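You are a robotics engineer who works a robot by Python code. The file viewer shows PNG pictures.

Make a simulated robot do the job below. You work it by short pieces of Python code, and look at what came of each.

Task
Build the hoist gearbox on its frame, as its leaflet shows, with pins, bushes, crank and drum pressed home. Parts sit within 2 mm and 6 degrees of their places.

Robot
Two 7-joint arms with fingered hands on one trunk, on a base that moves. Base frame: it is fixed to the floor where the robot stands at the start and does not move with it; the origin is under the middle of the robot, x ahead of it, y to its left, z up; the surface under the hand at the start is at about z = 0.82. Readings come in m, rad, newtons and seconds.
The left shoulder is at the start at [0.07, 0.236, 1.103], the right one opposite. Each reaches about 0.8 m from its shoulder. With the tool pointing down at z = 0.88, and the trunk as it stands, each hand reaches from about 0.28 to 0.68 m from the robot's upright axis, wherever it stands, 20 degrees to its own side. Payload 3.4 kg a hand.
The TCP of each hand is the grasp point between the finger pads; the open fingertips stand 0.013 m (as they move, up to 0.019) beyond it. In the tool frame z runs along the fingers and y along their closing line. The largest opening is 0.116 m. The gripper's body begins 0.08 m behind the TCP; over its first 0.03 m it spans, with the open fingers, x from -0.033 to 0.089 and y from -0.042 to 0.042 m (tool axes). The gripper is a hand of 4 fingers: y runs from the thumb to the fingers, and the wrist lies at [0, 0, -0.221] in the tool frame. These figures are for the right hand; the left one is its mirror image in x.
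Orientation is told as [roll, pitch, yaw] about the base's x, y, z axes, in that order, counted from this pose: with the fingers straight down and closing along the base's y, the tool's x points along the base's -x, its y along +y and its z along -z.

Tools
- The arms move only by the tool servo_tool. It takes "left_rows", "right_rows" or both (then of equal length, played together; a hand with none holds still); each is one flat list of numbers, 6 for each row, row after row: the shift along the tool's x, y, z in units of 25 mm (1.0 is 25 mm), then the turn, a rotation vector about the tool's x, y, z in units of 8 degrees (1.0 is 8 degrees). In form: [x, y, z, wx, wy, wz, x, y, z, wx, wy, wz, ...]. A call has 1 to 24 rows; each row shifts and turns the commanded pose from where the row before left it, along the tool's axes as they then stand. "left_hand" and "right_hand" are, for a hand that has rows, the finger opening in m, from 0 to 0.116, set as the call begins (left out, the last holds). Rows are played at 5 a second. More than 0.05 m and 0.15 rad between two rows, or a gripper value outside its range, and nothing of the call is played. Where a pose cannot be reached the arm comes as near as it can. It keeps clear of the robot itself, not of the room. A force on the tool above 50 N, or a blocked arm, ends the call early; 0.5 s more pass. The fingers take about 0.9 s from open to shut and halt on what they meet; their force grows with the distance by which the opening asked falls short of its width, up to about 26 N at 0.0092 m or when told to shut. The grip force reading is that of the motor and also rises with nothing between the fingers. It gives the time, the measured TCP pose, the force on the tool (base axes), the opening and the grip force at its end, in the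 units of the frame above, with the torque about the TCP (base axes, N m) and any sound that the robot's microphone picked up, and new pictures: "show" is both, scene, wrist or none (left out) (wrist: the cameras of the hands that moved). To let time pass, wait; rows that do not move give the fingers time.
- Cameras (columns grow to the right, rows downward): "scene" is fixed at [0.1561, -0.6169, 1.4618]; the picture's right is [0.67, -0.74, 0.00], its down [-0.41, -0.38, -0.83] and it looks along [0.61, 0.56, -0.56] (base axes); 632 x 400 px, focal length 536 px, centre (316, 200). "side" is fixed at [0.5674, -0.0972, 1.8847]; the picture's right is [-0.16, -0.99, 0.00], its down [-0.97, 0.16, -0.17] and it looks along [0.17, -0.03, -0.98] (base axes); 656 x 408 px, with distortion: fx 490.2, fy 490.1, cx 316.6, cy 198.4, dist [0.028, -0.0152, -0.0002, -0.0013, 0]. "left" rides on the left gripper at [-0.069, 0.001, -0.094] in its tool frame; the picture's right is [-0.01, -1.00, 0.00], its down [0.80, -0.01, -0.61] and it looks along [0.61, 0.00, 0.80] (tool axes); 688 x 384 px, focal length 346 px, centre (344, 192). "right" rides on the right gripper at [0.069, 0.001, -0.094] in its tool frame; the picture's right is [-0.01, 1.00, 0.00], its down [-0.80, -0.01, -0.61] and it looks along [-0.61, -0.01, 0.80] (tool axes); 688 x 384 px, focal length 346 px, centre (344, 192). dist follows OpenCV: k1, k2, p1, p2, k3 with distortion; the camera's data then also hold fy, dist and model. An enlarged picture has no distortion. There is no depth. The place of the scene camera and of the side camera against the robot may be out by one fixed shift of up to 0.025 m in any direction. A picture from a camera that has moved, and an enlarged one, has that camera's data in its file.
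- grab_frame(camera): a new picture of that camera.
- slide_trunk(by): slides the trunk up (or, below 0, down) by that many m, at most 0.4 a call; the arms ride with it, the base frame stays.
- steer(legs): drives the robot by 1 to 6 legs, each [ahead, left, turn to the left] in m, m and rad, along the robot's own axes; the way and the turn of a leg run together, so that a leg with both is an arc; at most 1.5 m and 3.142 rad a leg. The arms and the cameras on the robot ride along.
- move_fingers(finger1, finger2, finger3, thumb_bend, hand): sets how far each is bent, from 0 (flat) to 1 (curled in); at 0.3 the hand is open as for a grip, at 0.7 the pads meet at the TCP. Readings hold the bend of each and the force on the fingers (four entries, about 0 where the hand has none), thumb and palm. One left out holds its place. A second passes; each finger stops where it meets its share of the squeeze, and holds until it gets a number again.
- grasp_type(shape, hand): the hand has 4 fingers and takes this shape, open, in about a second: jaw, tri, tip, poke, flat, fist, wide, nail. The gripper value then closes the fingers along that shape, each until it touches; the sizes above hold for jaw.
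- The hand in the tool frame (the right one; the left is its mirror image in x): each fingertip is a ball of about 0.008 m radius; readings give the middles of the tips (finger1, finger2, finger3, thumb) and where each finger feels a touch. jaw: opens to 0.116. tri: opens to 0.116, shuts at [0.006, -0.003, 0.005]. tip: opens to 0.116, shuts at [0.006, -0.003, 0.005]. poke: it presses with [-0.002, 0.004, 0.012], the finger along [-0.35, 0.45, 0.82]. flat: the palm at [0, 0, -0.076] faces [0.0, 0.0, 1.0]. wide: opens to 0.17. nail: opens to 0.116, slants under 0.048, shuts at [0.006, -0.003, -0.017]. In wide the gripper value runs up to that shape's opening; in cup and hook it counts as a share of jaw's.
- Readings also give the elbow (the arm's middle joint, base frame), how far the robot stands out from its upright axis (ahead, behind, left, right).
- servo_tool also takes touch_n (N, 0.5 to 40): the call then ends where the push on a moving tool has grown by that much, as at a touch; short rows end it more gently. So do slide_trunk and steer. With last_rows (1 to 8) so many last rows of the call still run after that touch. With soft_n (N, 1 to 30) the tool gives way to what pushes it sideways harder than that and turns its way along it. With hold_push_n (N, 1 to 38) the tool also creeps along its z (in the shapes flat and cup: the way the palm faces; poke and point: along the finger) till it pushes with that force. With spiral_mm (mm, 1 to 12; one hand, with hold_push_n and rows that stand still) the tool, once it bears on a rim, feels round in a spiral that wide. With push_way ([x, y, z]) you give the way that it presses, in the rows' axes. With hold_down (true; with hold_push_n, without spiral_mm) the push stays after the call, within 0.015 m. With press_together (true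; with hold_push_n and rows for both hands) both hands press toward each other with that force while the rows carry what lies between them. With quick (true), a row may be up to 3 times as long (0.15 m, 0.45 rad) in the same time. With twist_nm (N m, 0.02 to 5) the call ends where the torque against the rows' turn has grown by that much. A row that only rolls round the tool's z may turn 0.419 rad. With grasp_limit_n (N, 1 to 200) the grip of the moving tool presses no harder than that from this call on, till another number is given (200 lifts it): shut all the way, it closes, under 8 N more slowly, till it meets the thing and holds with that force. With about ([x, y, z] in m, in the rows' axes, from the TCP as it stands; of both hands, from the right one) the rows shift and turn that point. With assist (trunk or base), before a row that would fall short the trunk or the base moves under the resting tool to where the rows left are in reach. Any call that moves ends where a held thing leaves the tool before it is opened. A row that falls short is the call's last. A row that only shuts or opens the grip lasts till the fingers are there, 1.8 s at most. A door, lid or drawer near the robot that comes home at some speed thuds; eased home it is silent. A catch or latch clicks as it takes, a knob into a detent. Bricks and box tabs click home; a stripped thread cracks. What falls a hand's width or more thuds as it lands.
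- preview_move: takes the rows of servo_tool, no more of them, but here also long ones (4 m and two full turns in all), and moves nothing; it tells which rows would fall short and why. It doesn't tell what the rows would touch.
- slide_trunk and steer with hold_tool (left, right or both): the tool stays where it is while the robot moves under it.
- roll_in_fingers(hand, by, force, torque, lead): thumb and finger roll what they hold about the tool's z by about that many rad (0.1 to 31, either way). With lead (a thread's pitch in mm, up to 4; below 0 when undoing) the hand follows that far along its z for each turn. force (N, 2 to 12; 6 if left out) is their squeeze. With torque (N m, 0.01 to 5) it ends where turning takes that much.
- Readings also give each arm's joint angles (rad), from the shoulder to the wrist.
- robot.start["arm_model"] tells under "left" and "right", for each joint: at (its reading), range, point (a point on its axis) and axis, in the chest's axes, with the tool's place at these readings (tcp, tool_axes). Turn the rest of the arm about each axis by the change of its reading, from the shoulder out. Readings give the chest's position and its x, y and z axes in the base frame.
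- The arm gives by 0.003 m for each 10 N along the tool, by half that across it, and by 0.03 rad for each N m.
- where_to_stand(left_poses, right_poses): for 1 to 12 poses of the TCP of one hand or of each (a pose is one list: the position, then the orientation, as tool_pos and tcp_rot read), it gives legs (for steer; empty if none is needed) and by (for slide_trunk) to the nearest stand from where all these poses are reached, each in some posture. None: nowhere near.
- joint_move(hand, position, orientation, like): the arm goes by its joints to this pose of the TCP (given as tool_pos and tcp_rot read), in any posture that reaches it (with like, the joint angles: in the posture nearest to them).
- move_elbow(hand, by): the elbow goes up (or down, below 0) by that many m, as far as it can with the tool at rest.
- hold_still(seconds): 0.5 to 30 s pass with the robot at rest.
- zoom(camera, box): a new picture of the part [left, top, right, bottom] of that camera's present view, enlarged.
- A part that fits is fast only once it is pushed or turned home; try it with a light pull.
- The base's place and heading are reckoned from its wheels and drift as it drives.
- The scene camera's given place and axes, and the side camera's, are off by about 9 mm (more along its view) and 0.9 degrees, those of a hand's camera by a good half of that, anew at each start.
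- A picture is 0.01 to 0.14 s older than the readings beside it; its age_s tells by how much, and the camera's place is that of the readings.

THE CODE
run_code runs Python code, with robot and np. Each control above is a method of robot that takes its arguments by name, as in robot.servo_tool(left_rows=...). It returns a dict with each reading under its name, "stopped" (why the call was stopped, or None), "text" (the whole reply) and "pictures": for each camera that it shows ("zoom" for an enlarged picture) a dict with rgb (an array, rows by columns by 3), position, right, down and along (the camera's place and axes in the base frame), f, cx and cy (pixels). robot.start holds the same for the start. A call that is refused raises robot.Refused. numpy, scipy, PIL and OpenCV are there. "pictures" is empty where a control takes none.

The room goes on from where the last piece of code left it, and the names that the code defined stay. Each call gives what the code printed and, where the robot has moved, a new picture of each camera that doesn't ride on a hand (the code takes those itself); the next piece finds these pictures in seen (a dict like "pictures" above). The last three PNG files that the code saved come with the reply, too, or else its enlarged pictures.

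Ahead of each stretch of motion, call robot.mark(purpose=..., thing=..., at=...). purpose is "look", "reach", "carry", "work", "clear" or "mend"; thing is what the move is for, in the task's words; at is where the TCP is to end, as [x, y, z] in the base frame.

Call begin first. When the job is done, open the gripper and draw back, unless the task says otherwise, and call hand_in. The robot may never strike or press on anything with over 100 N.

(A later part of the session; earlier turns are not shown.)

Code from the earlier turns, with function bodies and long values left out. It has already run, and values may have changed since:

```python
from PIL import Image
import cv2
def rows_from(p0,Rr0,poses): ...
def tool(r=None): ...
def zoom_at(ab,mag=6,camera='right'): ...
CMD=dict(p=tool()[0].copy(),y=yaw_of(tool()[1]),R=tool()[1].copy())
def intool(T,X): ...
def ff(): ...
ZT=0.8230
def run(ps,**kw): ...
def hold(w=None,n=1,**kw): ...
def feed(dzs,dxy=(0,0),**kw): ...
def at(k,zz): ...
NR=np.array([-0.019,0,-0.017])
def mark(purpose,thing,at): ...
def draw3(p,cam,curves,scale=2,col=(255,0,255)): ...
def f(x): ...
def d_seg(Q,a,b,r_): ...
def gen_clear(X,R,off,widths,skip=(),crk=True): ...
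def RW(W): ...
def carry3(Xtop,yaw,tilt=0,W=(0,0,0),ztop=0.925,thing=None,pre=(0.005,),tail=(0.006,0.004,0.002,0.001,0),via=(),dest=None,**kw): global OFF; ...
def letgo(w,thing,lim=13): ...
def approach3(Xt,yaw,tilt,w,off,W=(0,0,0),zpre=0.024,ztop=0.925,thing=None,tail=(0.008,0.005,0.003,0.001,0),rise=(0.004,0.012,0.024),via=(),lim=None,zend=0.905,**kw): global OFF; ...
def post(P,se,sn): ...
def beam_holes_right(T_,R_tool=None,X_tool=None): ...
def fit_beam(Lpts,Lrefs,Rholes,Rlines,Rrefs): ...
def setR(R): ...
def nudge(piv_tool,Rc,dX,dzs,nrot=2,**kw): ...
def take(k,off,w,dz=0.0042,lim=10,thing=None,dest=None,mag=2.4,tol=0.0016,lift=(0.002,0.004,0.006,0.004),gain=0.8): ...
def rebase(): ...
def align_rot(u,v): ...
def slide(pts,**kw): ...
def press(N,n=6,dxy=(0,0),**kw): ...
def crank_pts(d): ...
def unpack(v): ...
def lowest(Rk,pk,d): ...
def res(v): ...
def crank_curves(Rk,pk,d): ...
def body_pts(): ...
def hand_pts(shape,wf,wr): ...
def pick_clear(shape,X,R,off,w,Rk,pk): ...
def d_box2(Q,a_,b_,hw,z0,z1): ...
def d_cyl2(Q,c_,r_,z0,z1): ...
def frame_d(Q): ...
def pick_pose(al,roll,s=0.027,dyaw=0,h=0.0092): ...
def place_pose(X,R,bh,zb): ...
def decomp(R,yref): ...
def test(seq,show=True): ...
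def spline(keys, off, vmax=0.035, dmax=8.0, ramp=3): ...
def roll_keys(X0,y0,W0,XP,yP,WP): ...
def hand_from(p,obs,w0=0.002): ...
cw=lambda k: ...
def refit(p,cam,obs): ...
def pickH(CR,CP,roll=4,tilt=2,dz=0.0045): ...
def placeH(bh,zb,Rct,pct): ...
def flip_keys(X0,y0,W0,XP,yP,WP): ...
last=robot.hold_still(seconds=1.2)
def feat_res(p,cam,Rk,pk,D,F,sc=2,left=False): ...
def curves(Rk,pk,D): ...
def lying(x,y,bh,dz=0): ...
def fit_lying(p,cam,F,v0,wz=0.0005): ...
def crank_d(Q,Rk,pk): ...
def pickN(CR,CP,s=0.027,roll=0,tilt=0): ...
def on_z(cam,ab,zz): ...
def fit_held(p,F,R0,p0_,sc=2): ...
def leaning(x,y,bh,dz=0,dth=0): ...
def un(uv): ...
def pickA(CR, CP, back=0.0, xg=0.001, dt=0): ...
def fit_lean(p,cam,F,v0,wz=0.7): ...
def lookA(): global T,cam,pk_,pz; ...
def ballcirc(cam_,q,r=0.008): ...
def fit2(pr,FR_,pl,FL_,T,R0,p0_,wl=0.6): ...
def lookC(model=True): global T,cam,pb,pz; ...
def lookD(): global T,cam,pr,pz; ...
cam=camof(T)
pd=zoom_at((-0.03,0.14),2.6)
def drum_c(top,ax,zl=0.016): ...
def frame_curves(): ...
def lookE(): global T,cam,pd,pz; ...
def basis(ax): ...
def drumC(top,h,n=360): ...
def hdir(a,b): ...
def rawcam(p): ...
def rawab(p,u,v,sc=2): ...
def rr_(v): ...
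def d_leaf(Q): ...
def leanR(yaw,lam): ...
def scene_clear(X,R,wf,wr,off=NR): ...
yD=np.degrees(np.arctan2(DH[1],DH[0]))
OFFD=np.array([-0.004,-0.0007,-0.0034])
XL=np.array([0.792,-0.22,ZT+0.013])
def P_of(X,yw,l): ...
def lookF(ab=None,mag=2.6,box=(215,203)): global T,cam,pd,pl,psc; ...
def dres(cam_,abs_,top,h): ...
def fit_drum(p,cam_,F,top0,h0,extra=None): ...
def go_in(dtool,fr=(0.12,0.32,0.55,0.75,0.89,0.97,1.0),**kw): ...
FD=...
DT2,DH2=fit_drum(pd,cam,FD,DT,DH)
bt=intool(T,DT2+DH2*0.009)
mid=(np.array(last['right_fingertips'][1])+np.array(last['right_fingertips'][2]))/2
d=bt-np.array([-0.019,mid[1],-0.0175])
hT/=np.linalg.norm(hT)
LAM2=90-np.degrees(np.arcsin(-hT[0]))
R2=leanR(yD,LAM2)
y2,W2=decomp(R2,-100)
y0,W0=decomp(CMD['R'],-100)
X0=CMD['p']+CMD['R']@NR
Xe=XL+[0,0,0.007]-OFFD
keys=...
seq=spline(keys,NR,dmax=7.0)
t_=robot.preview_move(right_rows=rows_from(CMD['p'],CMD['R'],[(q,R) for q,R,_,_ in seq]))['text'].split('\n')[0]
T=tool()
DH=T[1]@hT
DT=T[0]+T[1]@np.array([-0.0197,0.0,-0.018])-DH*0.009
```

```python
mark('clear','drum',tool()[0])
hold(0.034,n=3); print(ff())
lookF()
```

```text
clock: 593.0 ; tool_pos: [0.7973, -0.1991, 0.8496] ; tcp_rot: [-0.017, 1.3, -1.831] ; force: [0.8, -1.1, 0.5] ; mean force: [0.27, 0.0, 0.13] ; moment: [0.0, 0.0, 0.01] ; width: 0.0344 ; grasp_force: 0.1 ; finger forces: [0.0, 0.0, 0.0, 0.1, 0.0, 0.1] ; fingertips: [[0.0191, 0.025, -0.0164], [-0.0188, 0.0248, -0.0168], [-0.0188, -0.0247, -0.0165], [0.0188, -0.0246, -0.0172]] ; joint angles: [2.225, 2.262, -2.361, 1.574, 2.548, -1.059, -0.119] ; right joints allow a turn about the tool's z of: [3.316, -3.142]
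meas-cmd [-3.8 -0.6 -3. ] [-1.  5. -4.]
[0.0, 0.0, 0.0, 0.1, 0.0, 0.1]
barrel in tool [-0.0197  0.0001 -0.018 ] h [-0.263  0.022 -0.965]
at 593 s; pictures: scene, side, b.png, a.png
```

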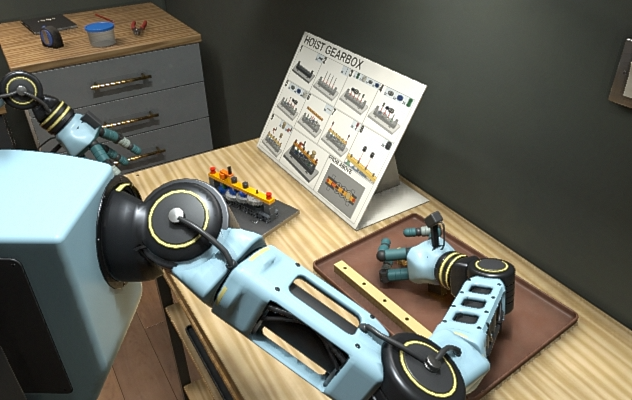

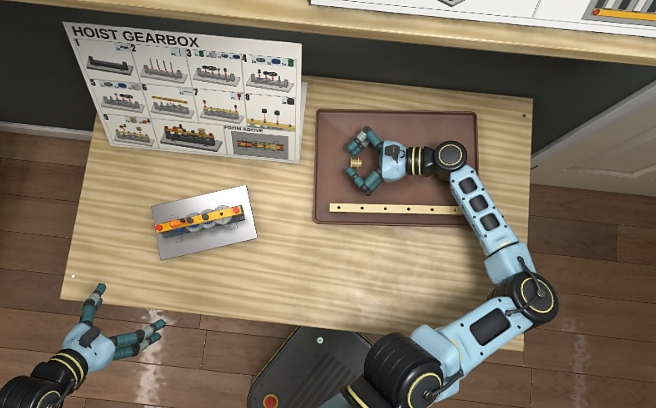

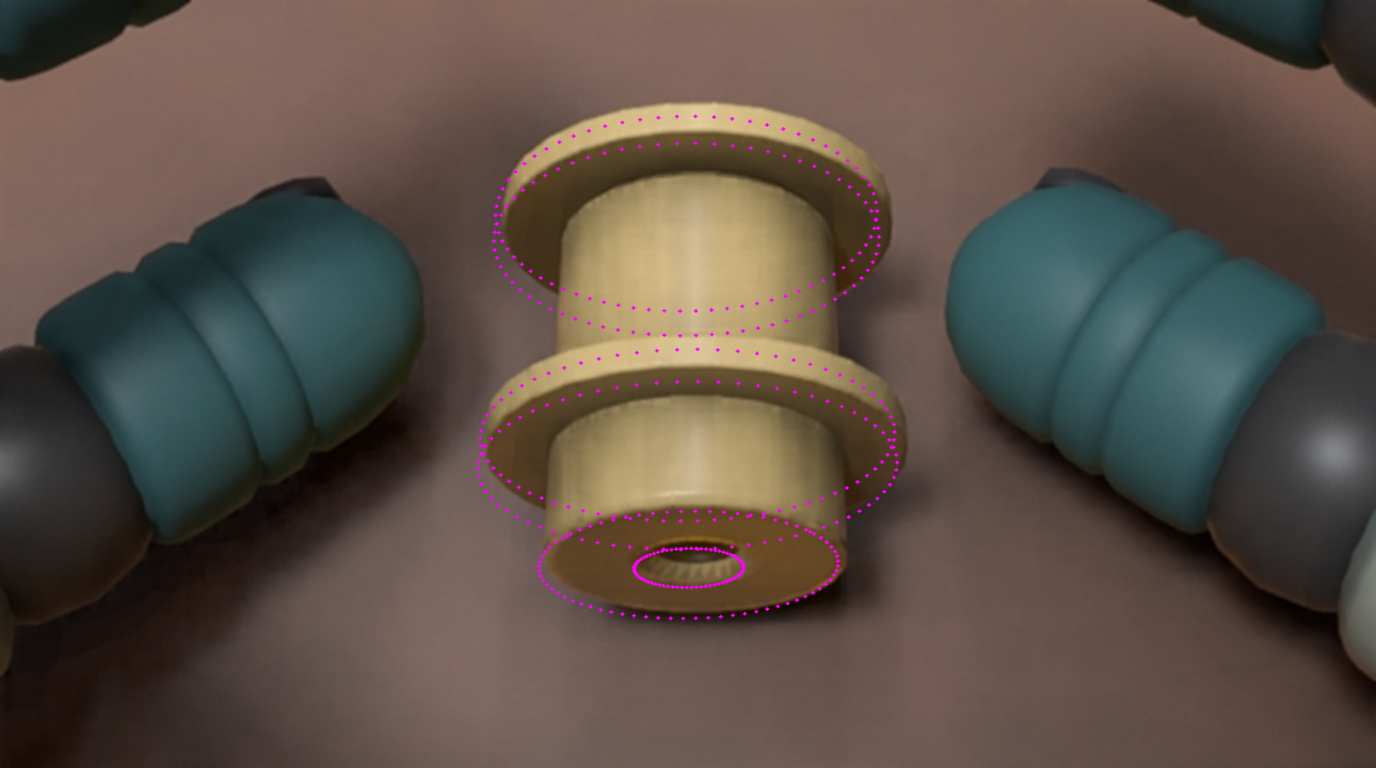

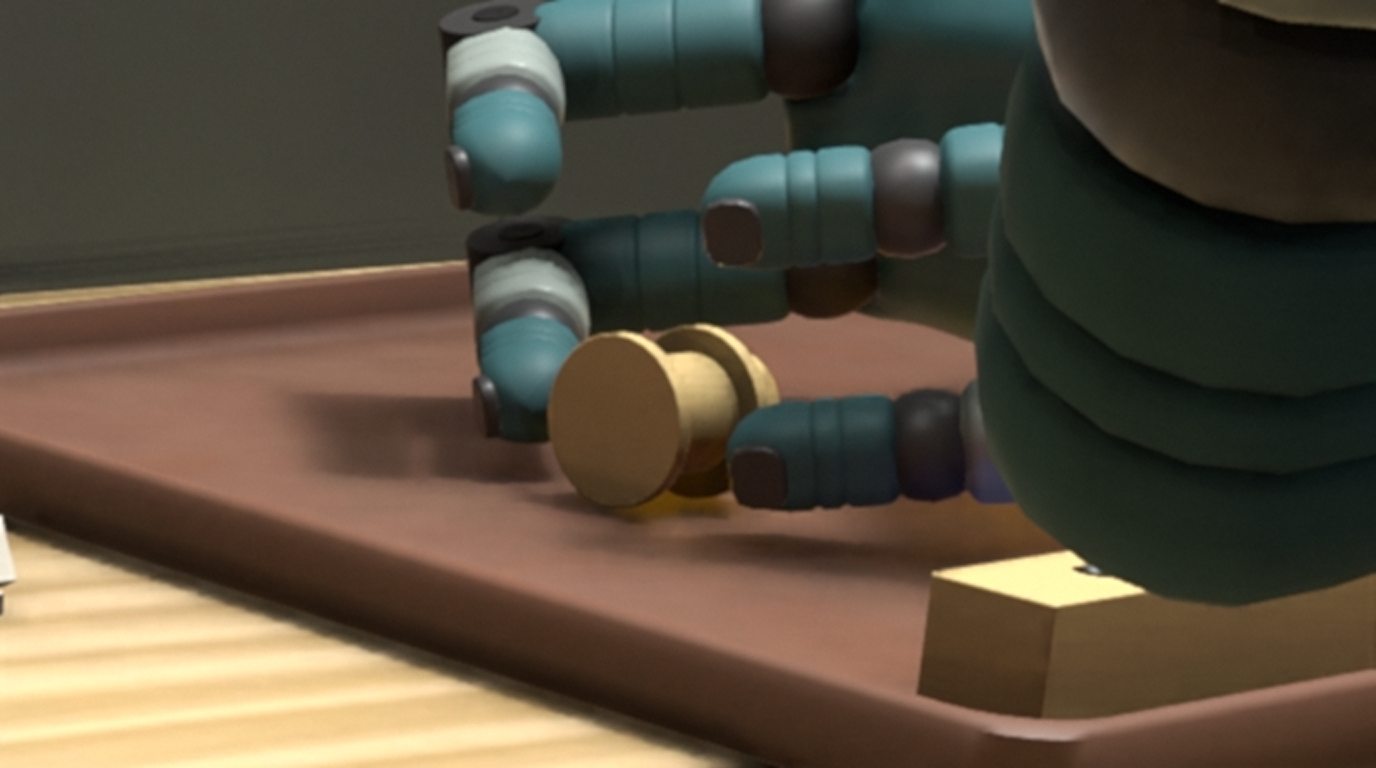

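```python
FD=[(0,(697,102)),(1,(697,130)),(1,(504,226)),(1,(891,222)),(2,(697,335)),(3,(697,367)),(3,(485,455)),(3,(907,452)),(4,(696,509)),(4,(696,611)),(4,(546,560)),(4,(846,560)),('hole',(696,560)),('bar',(558,315)),('bar',(837,315))]
DT,DH=fit_drum(pd,cam,FD,DT,DH,extra=lambda t,h:[h[2]/0.004]); XB=DT+DH*0.009
print('barrel',XB.round(4),XB[2]-ZT,'h',DH.round(3),np.degrees(np.arctan2(DH[1],DH[0])))
yD2=np.degrees(np.arctan2(DH[1],DH[0]))+0.2
R3=leanR(yD2,0); y0,W0=decomp(CMD['R'],-100); X0=CMD['p']+CMD['R']@NR
Xe=XB+[0,0,0.003]-np.array([-0.0042,-0.0008,-0.0036])
keys=[(X0,y0,W0),((X0+Xe)/2+[0,0,0.0035],(y0+yD2)/2,W0*0.55),(Xe,yD2,W0*0)]
seq=spline(keys,NR,dmax=7.5); print(len(seq),Xe-X0)
t_=robot.preview_move(right_rows=rows_from(CMD['p'],CMD['R'],[(q,R) for q,R,_,_ in seq]))['text'].split('\n')[0]; print(t_)
print(scene_clear(XB,R3,0.034,0.034))
```

```text
[ 0.7  -0.28  1.69  1.29  0.67] [ 0.2 -0.2 -0.5 -0.6  1.4  1.8 -0.5 -0.6 -3.1  0.2 -0.7 -0.5  0.1 -0.   0.2  0.2  0.1 -0.1  0.3  0.1  0.1  0.2] sd [0.06 0.15 0.32 0.56 0.37]
barrel [ 0.7926 -0.2213  0.8372] 0.01416725442186928 h [-0.234 -0.972  0.001] -103.51619501508767
13 [ 0.00077313 -0.00124081  0.00496725]
every row is in reach
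{'floor': 5.3, 'rack': 26.3, 'leaf': 21.6, 'rim': 31.3, 'frame': 159.7}
at 593 s; pictures: scene, side
```

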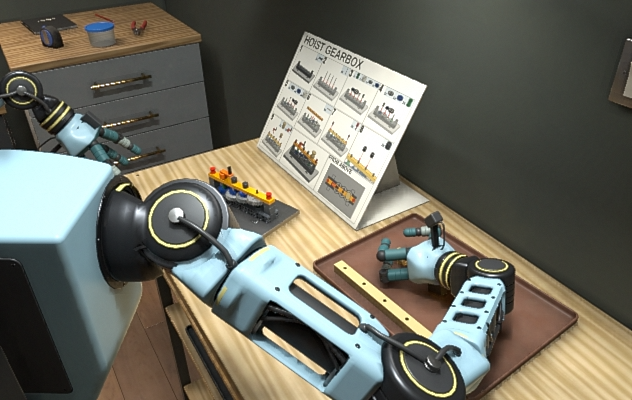

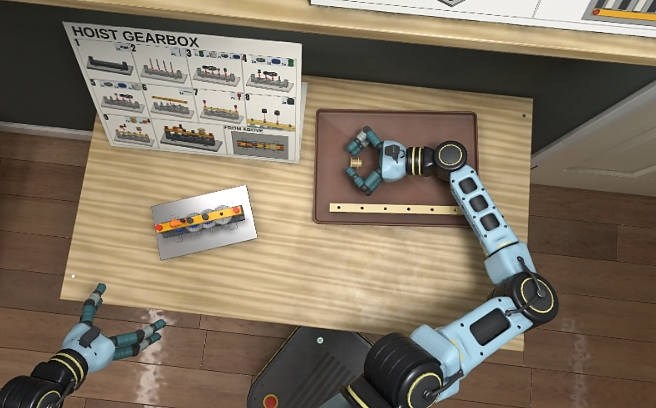

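```python
mark('reach','drum',XB-R3@NR)
run(seq,hand=0.042); CMD['y'],CMD['W']=decomp(CMD['R'],-100); print(last['stopped'],last['right_elbow'])
lookF()
```

```text
clock: 596.2 ; tool_pos: [0.796, -0.203, 0.8229] ; tcp_rot: [-0.004, 0.0, -1.809] ; force: [-0.1, -0.1, -0.7] ; moment: [0.0, -0.01, 0.04] ; width: 0.0426 ; grasp_force: 0.0 ; finger forces: [0.0, 0.0, 0.1, 0.0, 0.0, 0.0] ; fingertips: [[0.0189, 0.0273, -0.0142], [-0.0193, 0.0269, -0.0152], [-0.0191, -0.0264, -0.015], [0.0187, -0.0266, -0.0151]] ; joint angles: [1.529, 1.651, -1.707, 1.796, 1.534, -1.398, 1.091] ; right joints allow a turn about the tool's z of: [1.92, -4.014]
meas-cmd [-5.1 -0.9 -3.9] [ 1.  4. -6.]
None [0.5764, -0.4078, 1.0989]
barrel in tool [-0.0186  0.0009 -0.0143] h [-1.     0.002 -0.001]
at 596 s; pictures: scene, side, b.png, a.png
```

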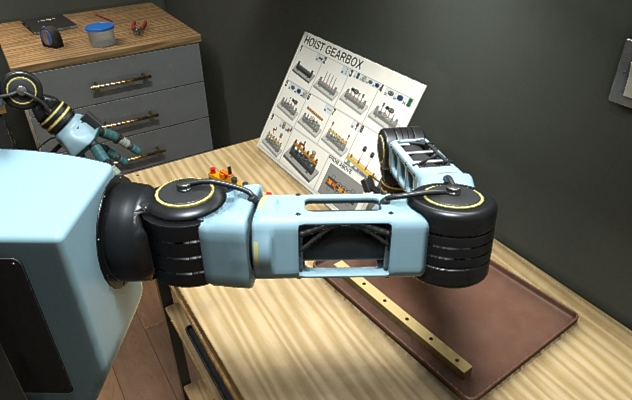

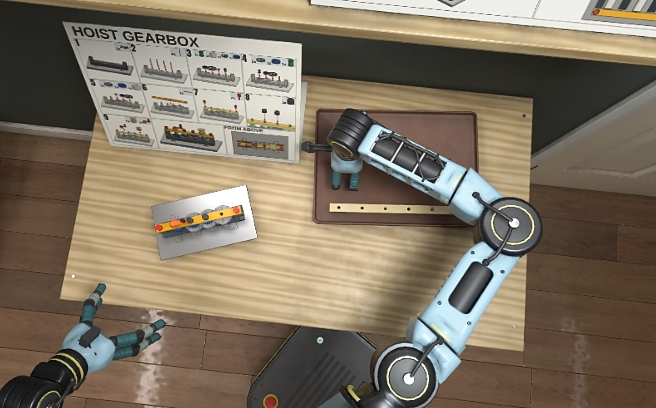

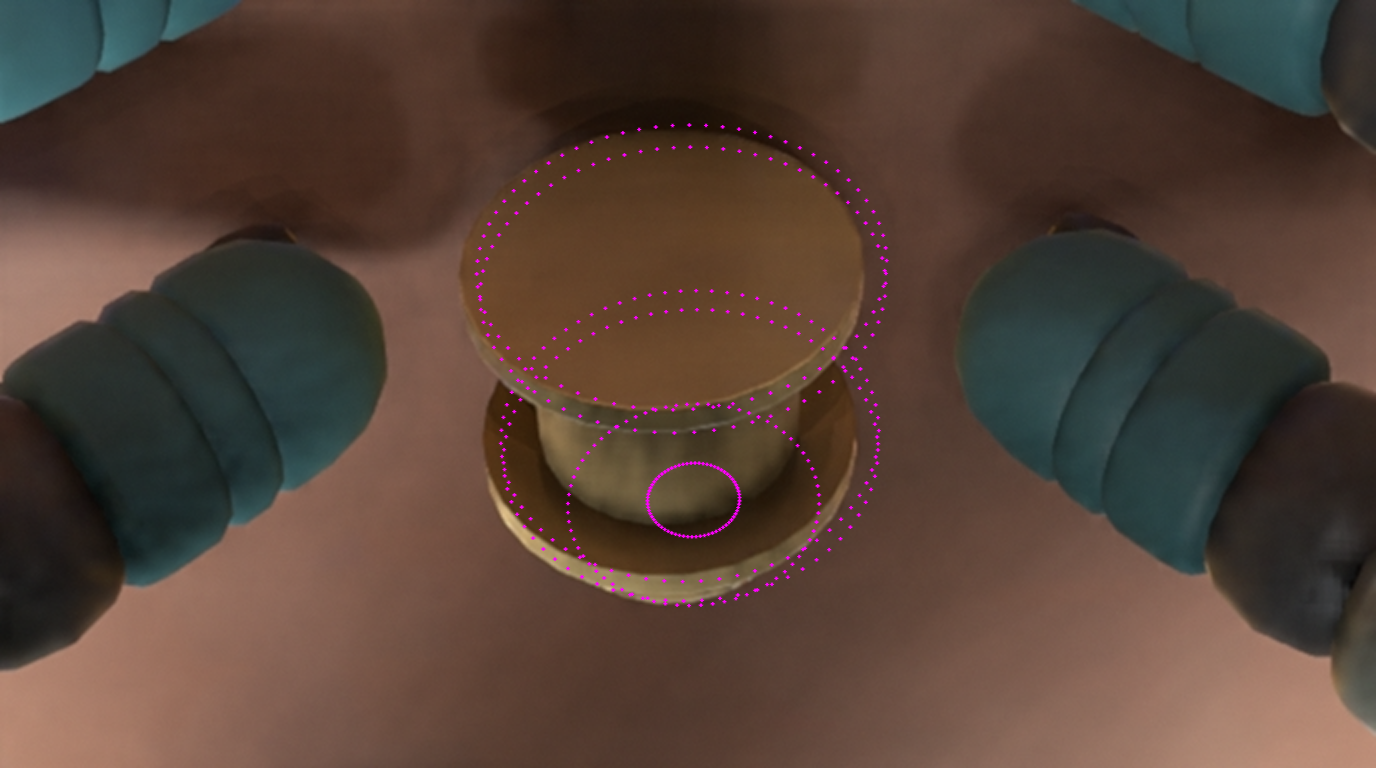

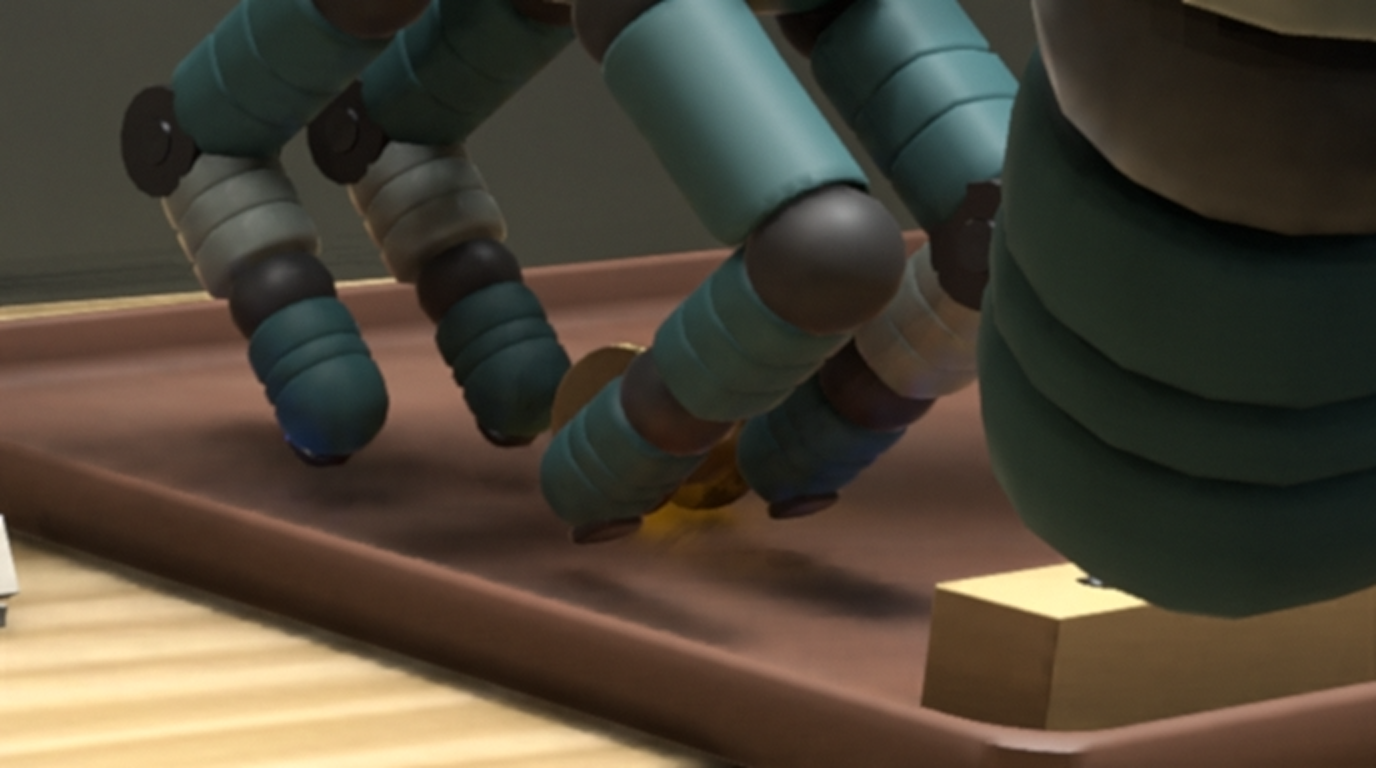

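```python
FD=[(0,(662,129)),(0,(662,408)),(0,(460,270)),(0,(864,270)),(1,(665,431)),(2,(670,574)),(2,(483,440)),(2,(858,440)),(3,(670,604)),('bar',(538,415)),('bar',(799,410))]
DT,DH=fit_drum(pd,cam,FD,DT,DH,extra=lambda t,h:[h[2]/0.004,(t[2]-ZT-0.0133)/0.0006]); XB=DT+DH*0.009
bt=intool(T,XB); print('barrel',XB.round(4),XB[2]-ZT,'in tool',bt.round(4),'h',(T[1].T@DH).round(3))
Image.fromarray(draw3(pd,cam,drumC(DT,DH,70),2)).save('b.png')
```

```text
[-1.53 -0.64 -0.88  0.58 -0.01] [-0.5 -0.4 -0.3 -0.1 -0.3 -2.2  0.   0.5  2.4  0.2 -0.4 -0.3 -0.1 -0.2  0.1 -0.   0.5 -0.1] sd [0.12 0.32 0.29 0.87 0.4 ]
barrel [ 0.791  -0.222   0.8363] 0.01328540607351092 in tool [-0.0196 -0.0004 -0.0134] h [-1.    -0.003 -0.002]
at 596 s; pictures: b.png
```

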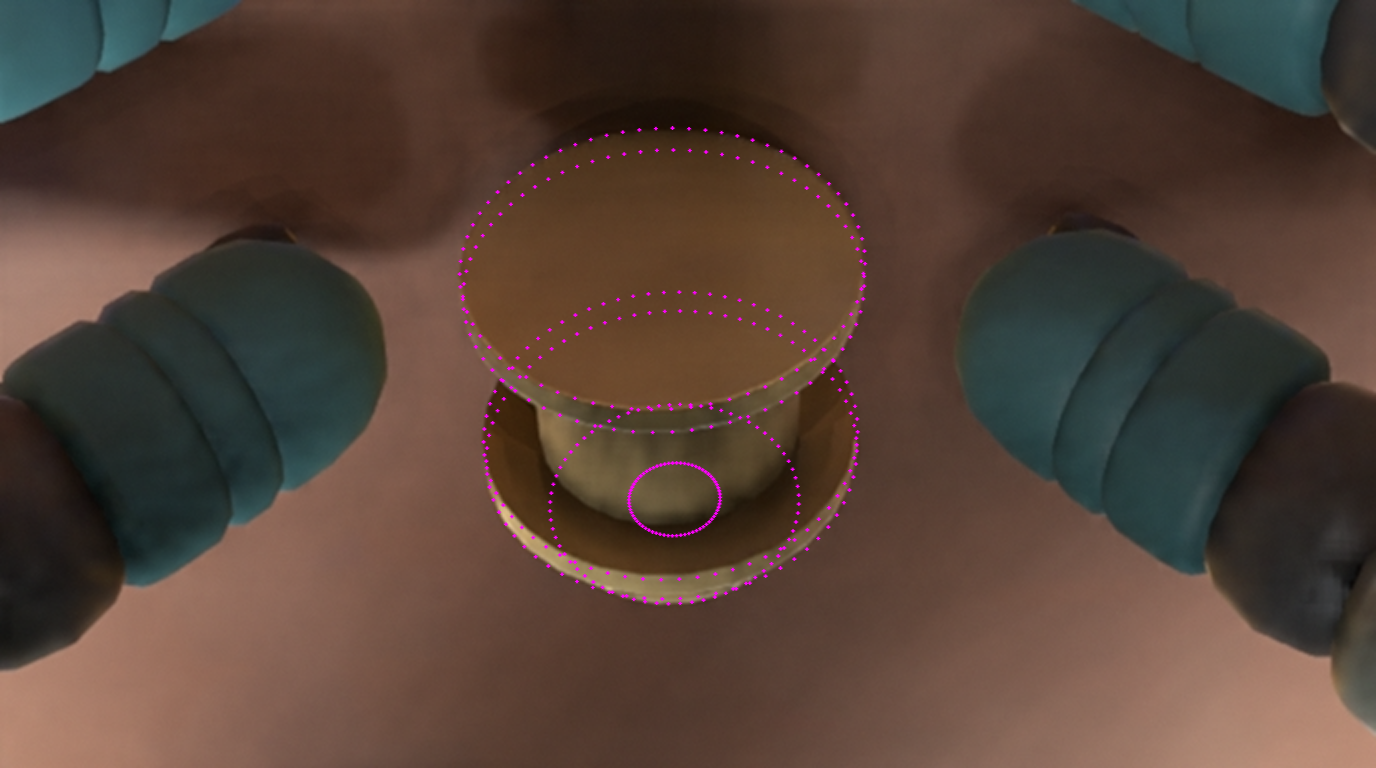

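```python
go_in(bt-np.array([-0.019,0.0002,-0.0183]),fr=(0.1,0.4,0.75,1.0),hand=0.032,touch_n=4); print(last['stopped'])
lookF()
```

```text
clock: 597.8 ; tool_pos: [0.7967, -0.2034, 0.8202] ; tcp_rot: [-0.004, 0.0, -1.809] ; force: [-0.1, -0.8, -0.6] ; moment: [-0.02, -0.01, -0.02] ; width: 0.0317 ; grasp_force: 0.0 ; finger forces: [0.1, 0.0, 0.0, 0.1, 0.0, 0.0] ; fingertips: [[0.019, 0.0238, -0.0178], [-0.0194, 0.0241, -0.0165], [-0.0197, -0.024, -0.018], [0.0191, -0.0241, -0.0165]] ; joint angles: [1.522, 1.653, -1.712, 1.798, 1.532, -1.386, 1.091] ; right joints allow a turn about the tool's z of: [1.92, -4.014]
meas-cmd [-3.7 -0.9 -1.7] [ 1.  4. -6.]
None
barrel in tool [-0.0194 -0.0012 -0.0161] h [-1.    -0.003 -0.002]
at 598 s; pictures: scene, side, b.png, a.png
```

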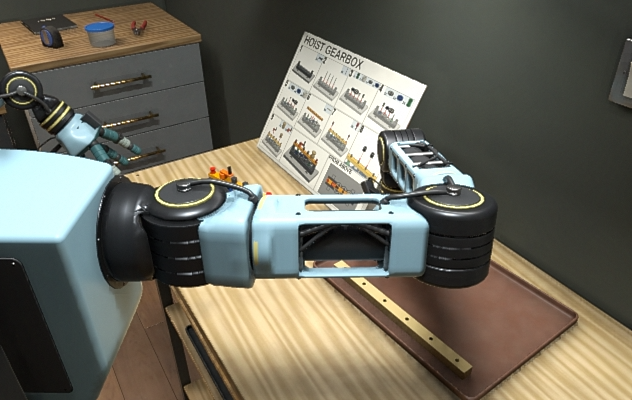

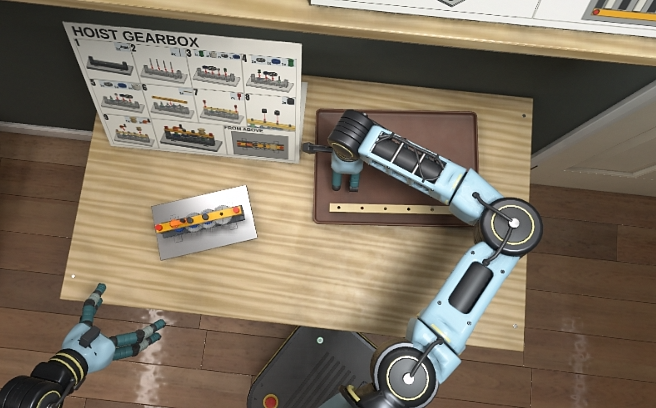

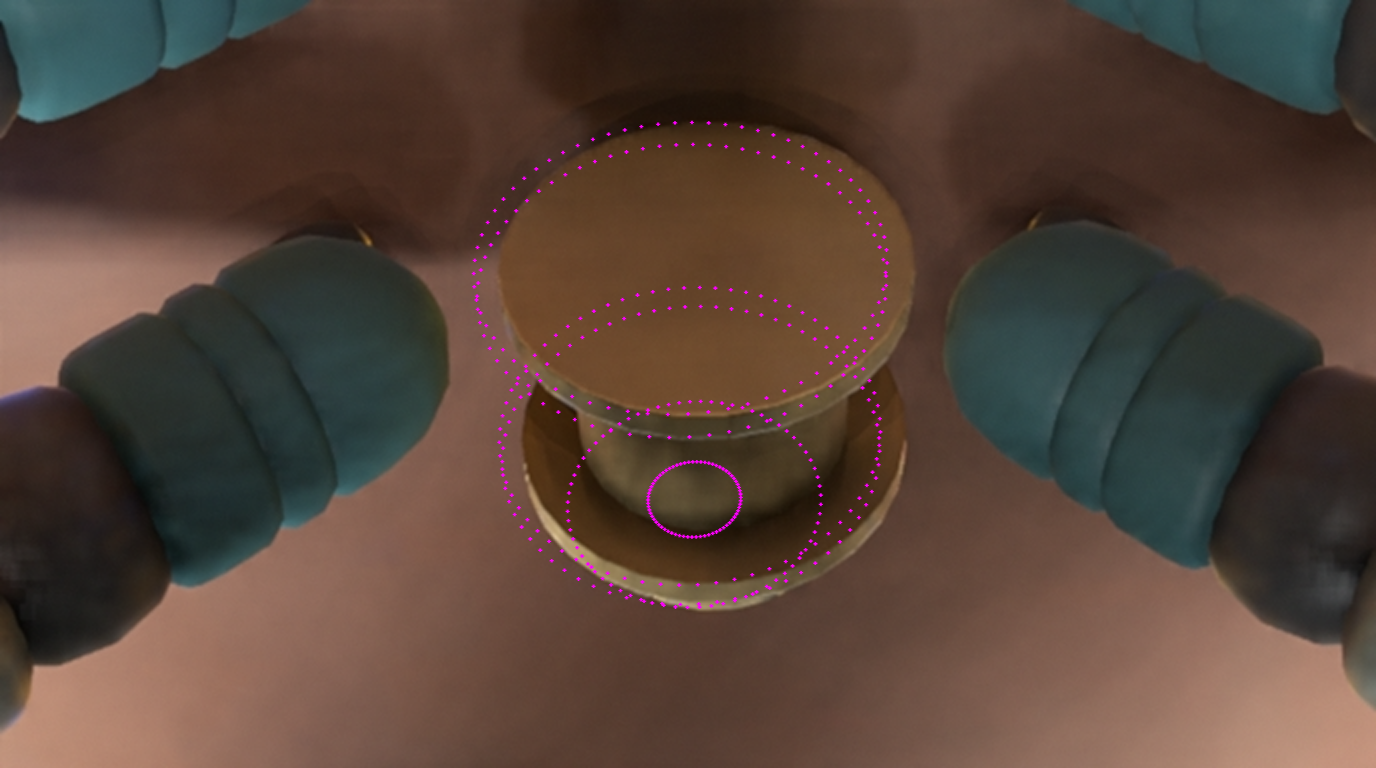

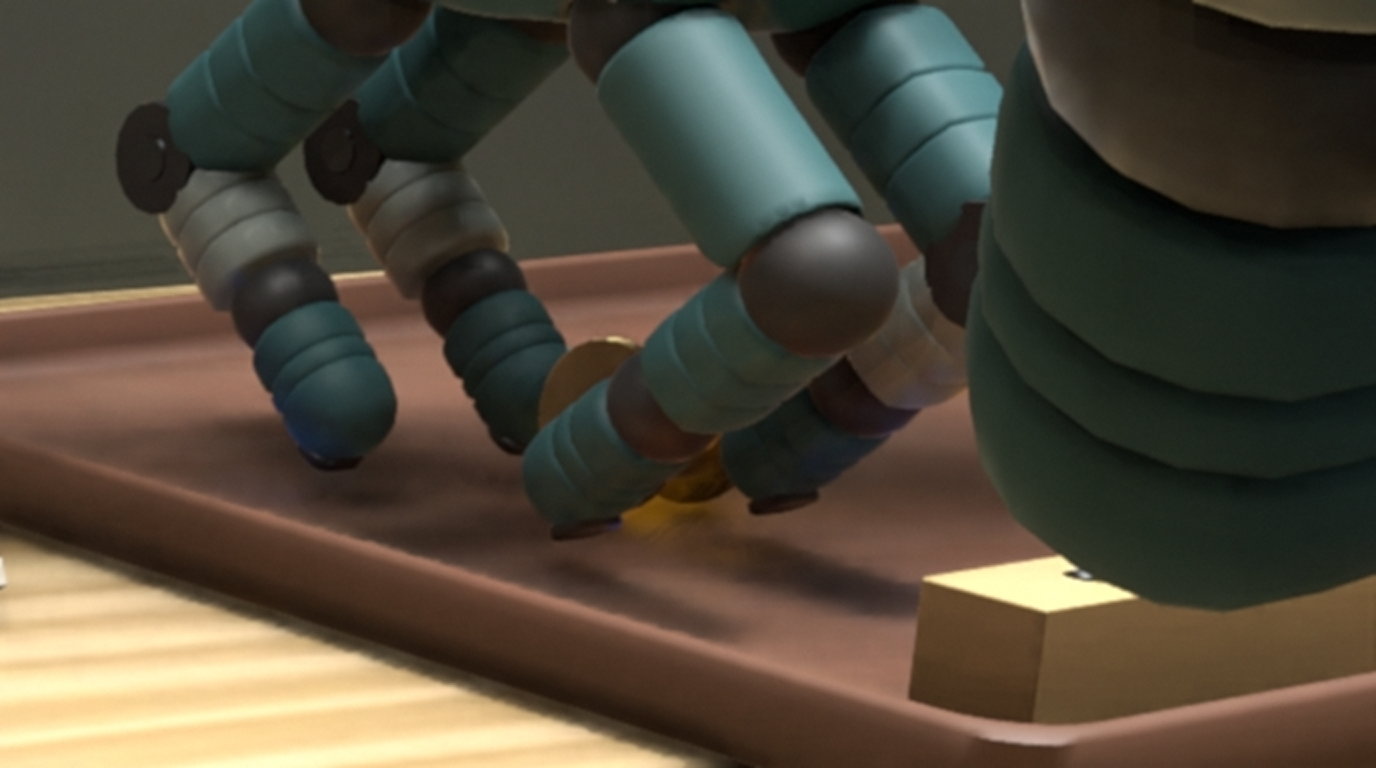

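```python
d=CMD['R']@np.array([-0.0003,0.0004,0])
feed([0.0016],dxy=d[:2],quiet=True); zb=intool(tool(),XB)[2]; print('barrel z in tool',zb)
if zb>-0.0174:
    feed([0.0009],quiet=True); zb=intool(tool(),XB)[2]; print('barrel z in tool',zb)
if -0.0198<zb<-0.0171:
    hold(0.0,n=5,grasp_limit_n=7)
lookF()
```

```text
meas-cmd [-4.  -1.6 -3.4] [ 1.  4. -6.]
barrel z in tool -0.019379370414275083
clock: 600.7 ; tool_pos: [0.7967, -0.2045, 0.8169] ; tcp_rot: [-0.004, 0.0, -1.809] ; force: [0.6, -0.2, -0.3] ; mean force: [0.16, -0.11, 0.11] ; moment: [-0.01, 0.0, 0.01] ; width: 0.0025 ; grasp_force: 7.2 ; finger forces: [0.0, 4.8, 4.8, 0.0, 0.0, 0.0] ; fingertips: [[0.0184, 0.0069, -0.017], [-0.0185, 0.0137, -0.0176], [-0.019, -0.0146, -0.0176], [0.0186, -0.0053, -0.0183]] ; touch: [-, [-0.0196, 0.0087, -0.0185], [-0.0178, -0.0108, -0.0178], -] ; joint angles: [1.518, 1.653, -1.714, 1.794, 1.532, -1.379, 1.089] ; right joints allow a turn about the tool's z of: [1.92, -4.014]
meas-cmd [-4.1 -1.6 -3.4] [ 1.  4. -6.]
barrel in tool [-0.0183 -0.0015 -0.0194] h [-1.    -0.003 -0.002]
at 601 s; pictures: scene, side, b.png, a.png
```

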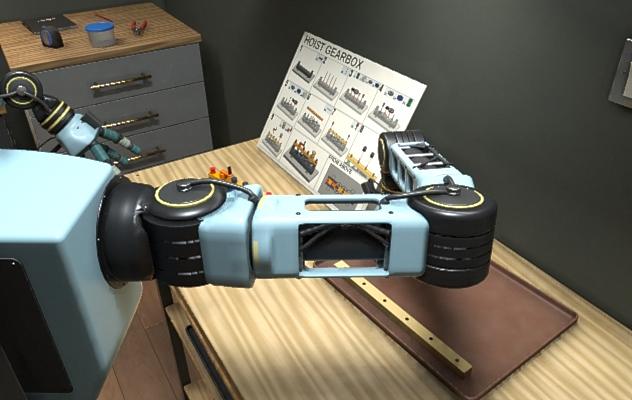

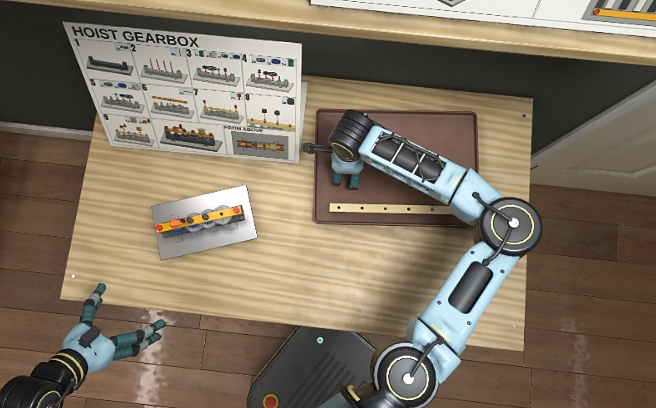

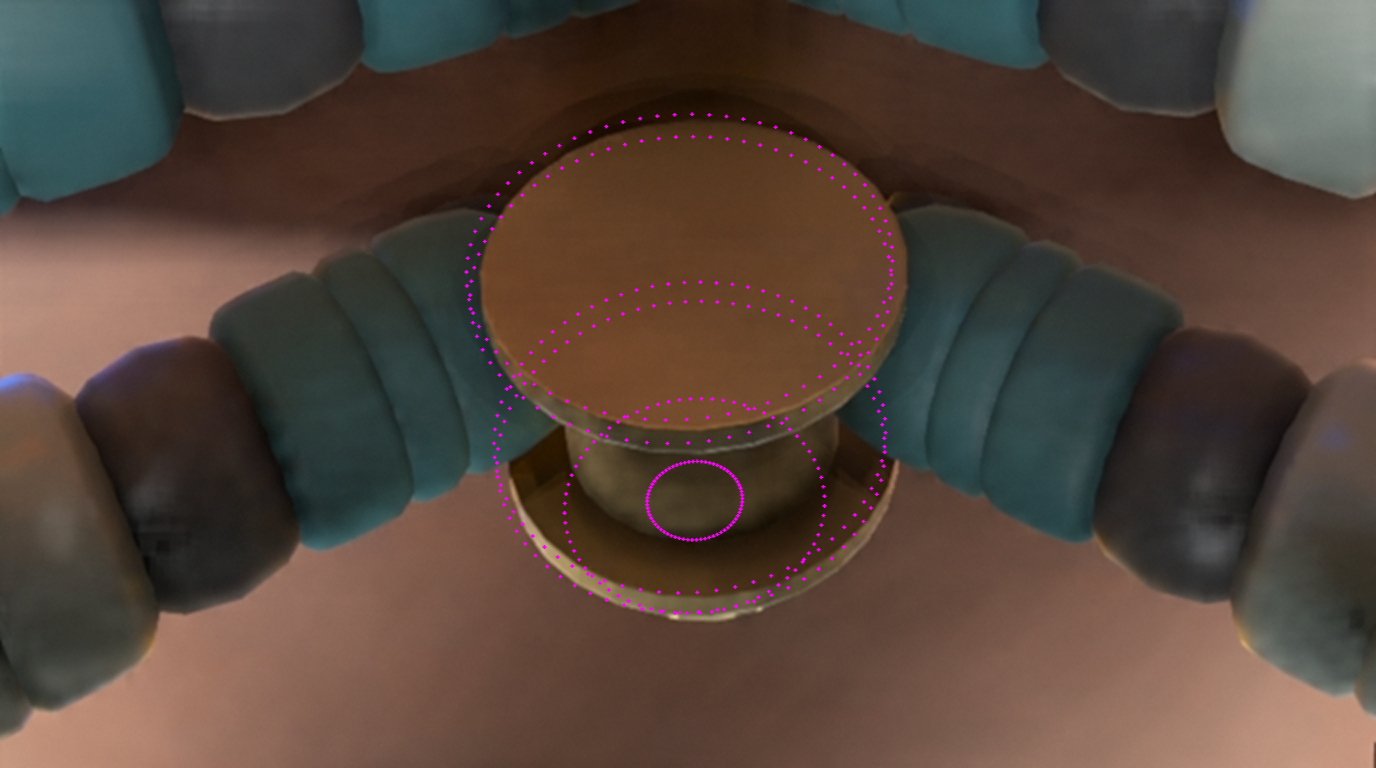

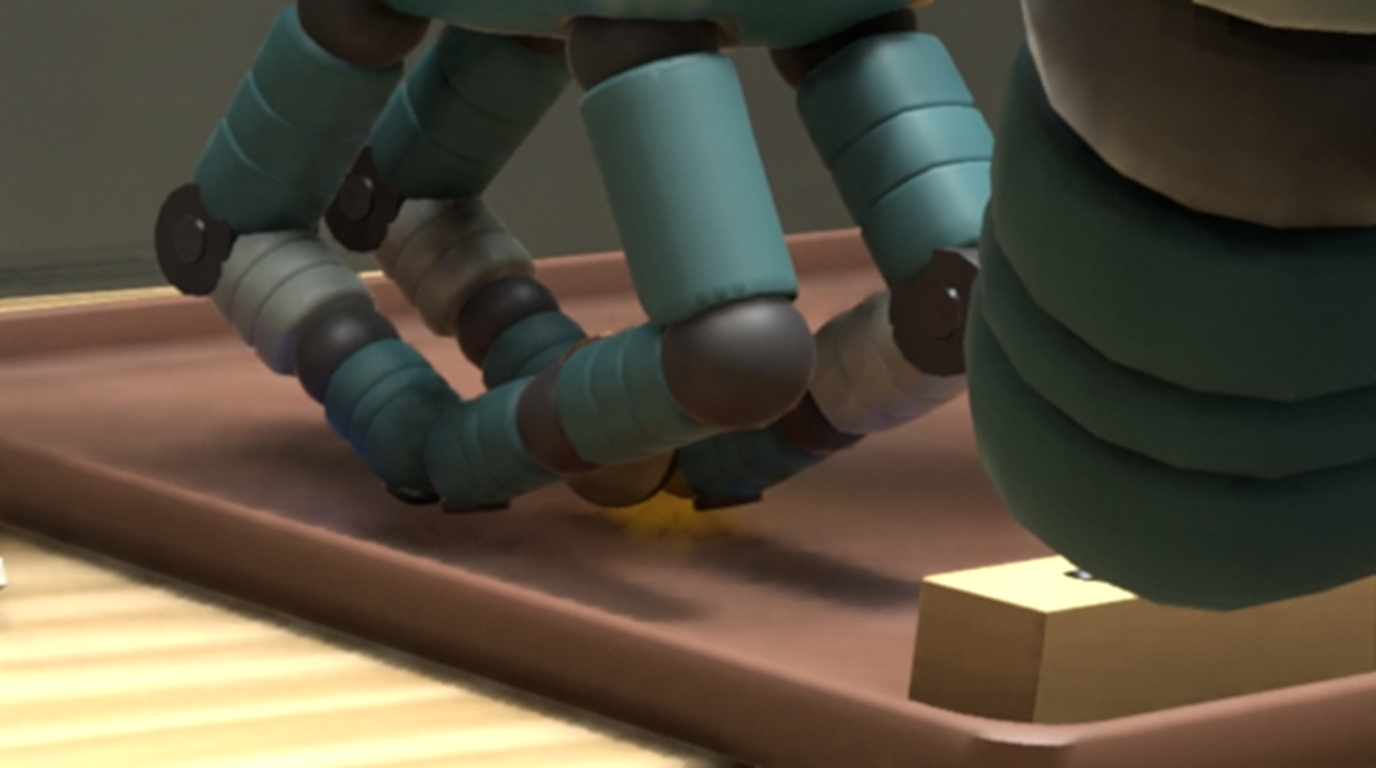

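```python
mark('carry','drum',at('A4',0.8965)-leanR(-120,90)@NR)
slide([[0,0,-0.003],[-0.0005,0.001,-0.009],[-0.001,0.003,-0.016],[-0.0015,0.005,-0.021]],quiet=True); print(ff(),last['right_fingertips'][1:3])
pa=zoom_at((-0.03,0.2),2.6)
hold(n=5)
pd=zoom_at((-0.03,0.2),2.6)
A_=cv2.resize(pa['rgb'],None,fx=2,fy=2,interpolation=cv2.INTER_CUBIC); B_=cv2.resize(pd['rgb'],None,fx=2,fy=2,interpolation=cv2.INTER_CUBIC)
Image.fromarray(np.hstack([A_[:,344:1032],B_[:,344:1032]])).save('c.png'); Image.fromarray(B_).save('b.png')
```

```text
meas-cmd [-3.7 -1.1 -3.4] [ 3.  3. -6.]
[0.0, 5.1, 5.0, 0.0, 0.0, 0.1] [[-0.0185, 0.0137, -0.0176], [-0.019, -0.0146, -0.0176]]
clock: 603.0 ; tool_pos: [0.7954, -0.1989, 0.8378] ; tcp_rot: [-0.004, 0.0, -1.809] ; force: [-0.4, 0.9, -0.2] ; mean force: [0.0, 0.15, -0.09] ; moment: [0.02, 0.02, 0.08] ; width: 0.0025 ; grasp_force: 7.1 ; finger forces: [0.0, 5.1, 5.0, 0.1, 0.0, 0.0] ; fingertips: [[0.0184, 0.0069, -0.017], [-0.0185, 0.0137, -0.0176], [-0.019, -0.0146, -0.0176], [0.0186, -0.0053, -0.0183]] ; touch: [-, [-0.019, 0.0084, -0.0179], [-0.0185, -0.0103, -0.0176], -] ; joint angles: [1.538, 1.655, -1.674, 1.813, 1.543, -1.44, 1.103] ; right joints allow a turn about the tool's z of: [1.745, -4.014]
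meas-cmd [-3.9 -1.  -3.5] [ 1.  4. -6.]
at 603 s; pictures: scene, side, c.png, b.png
```

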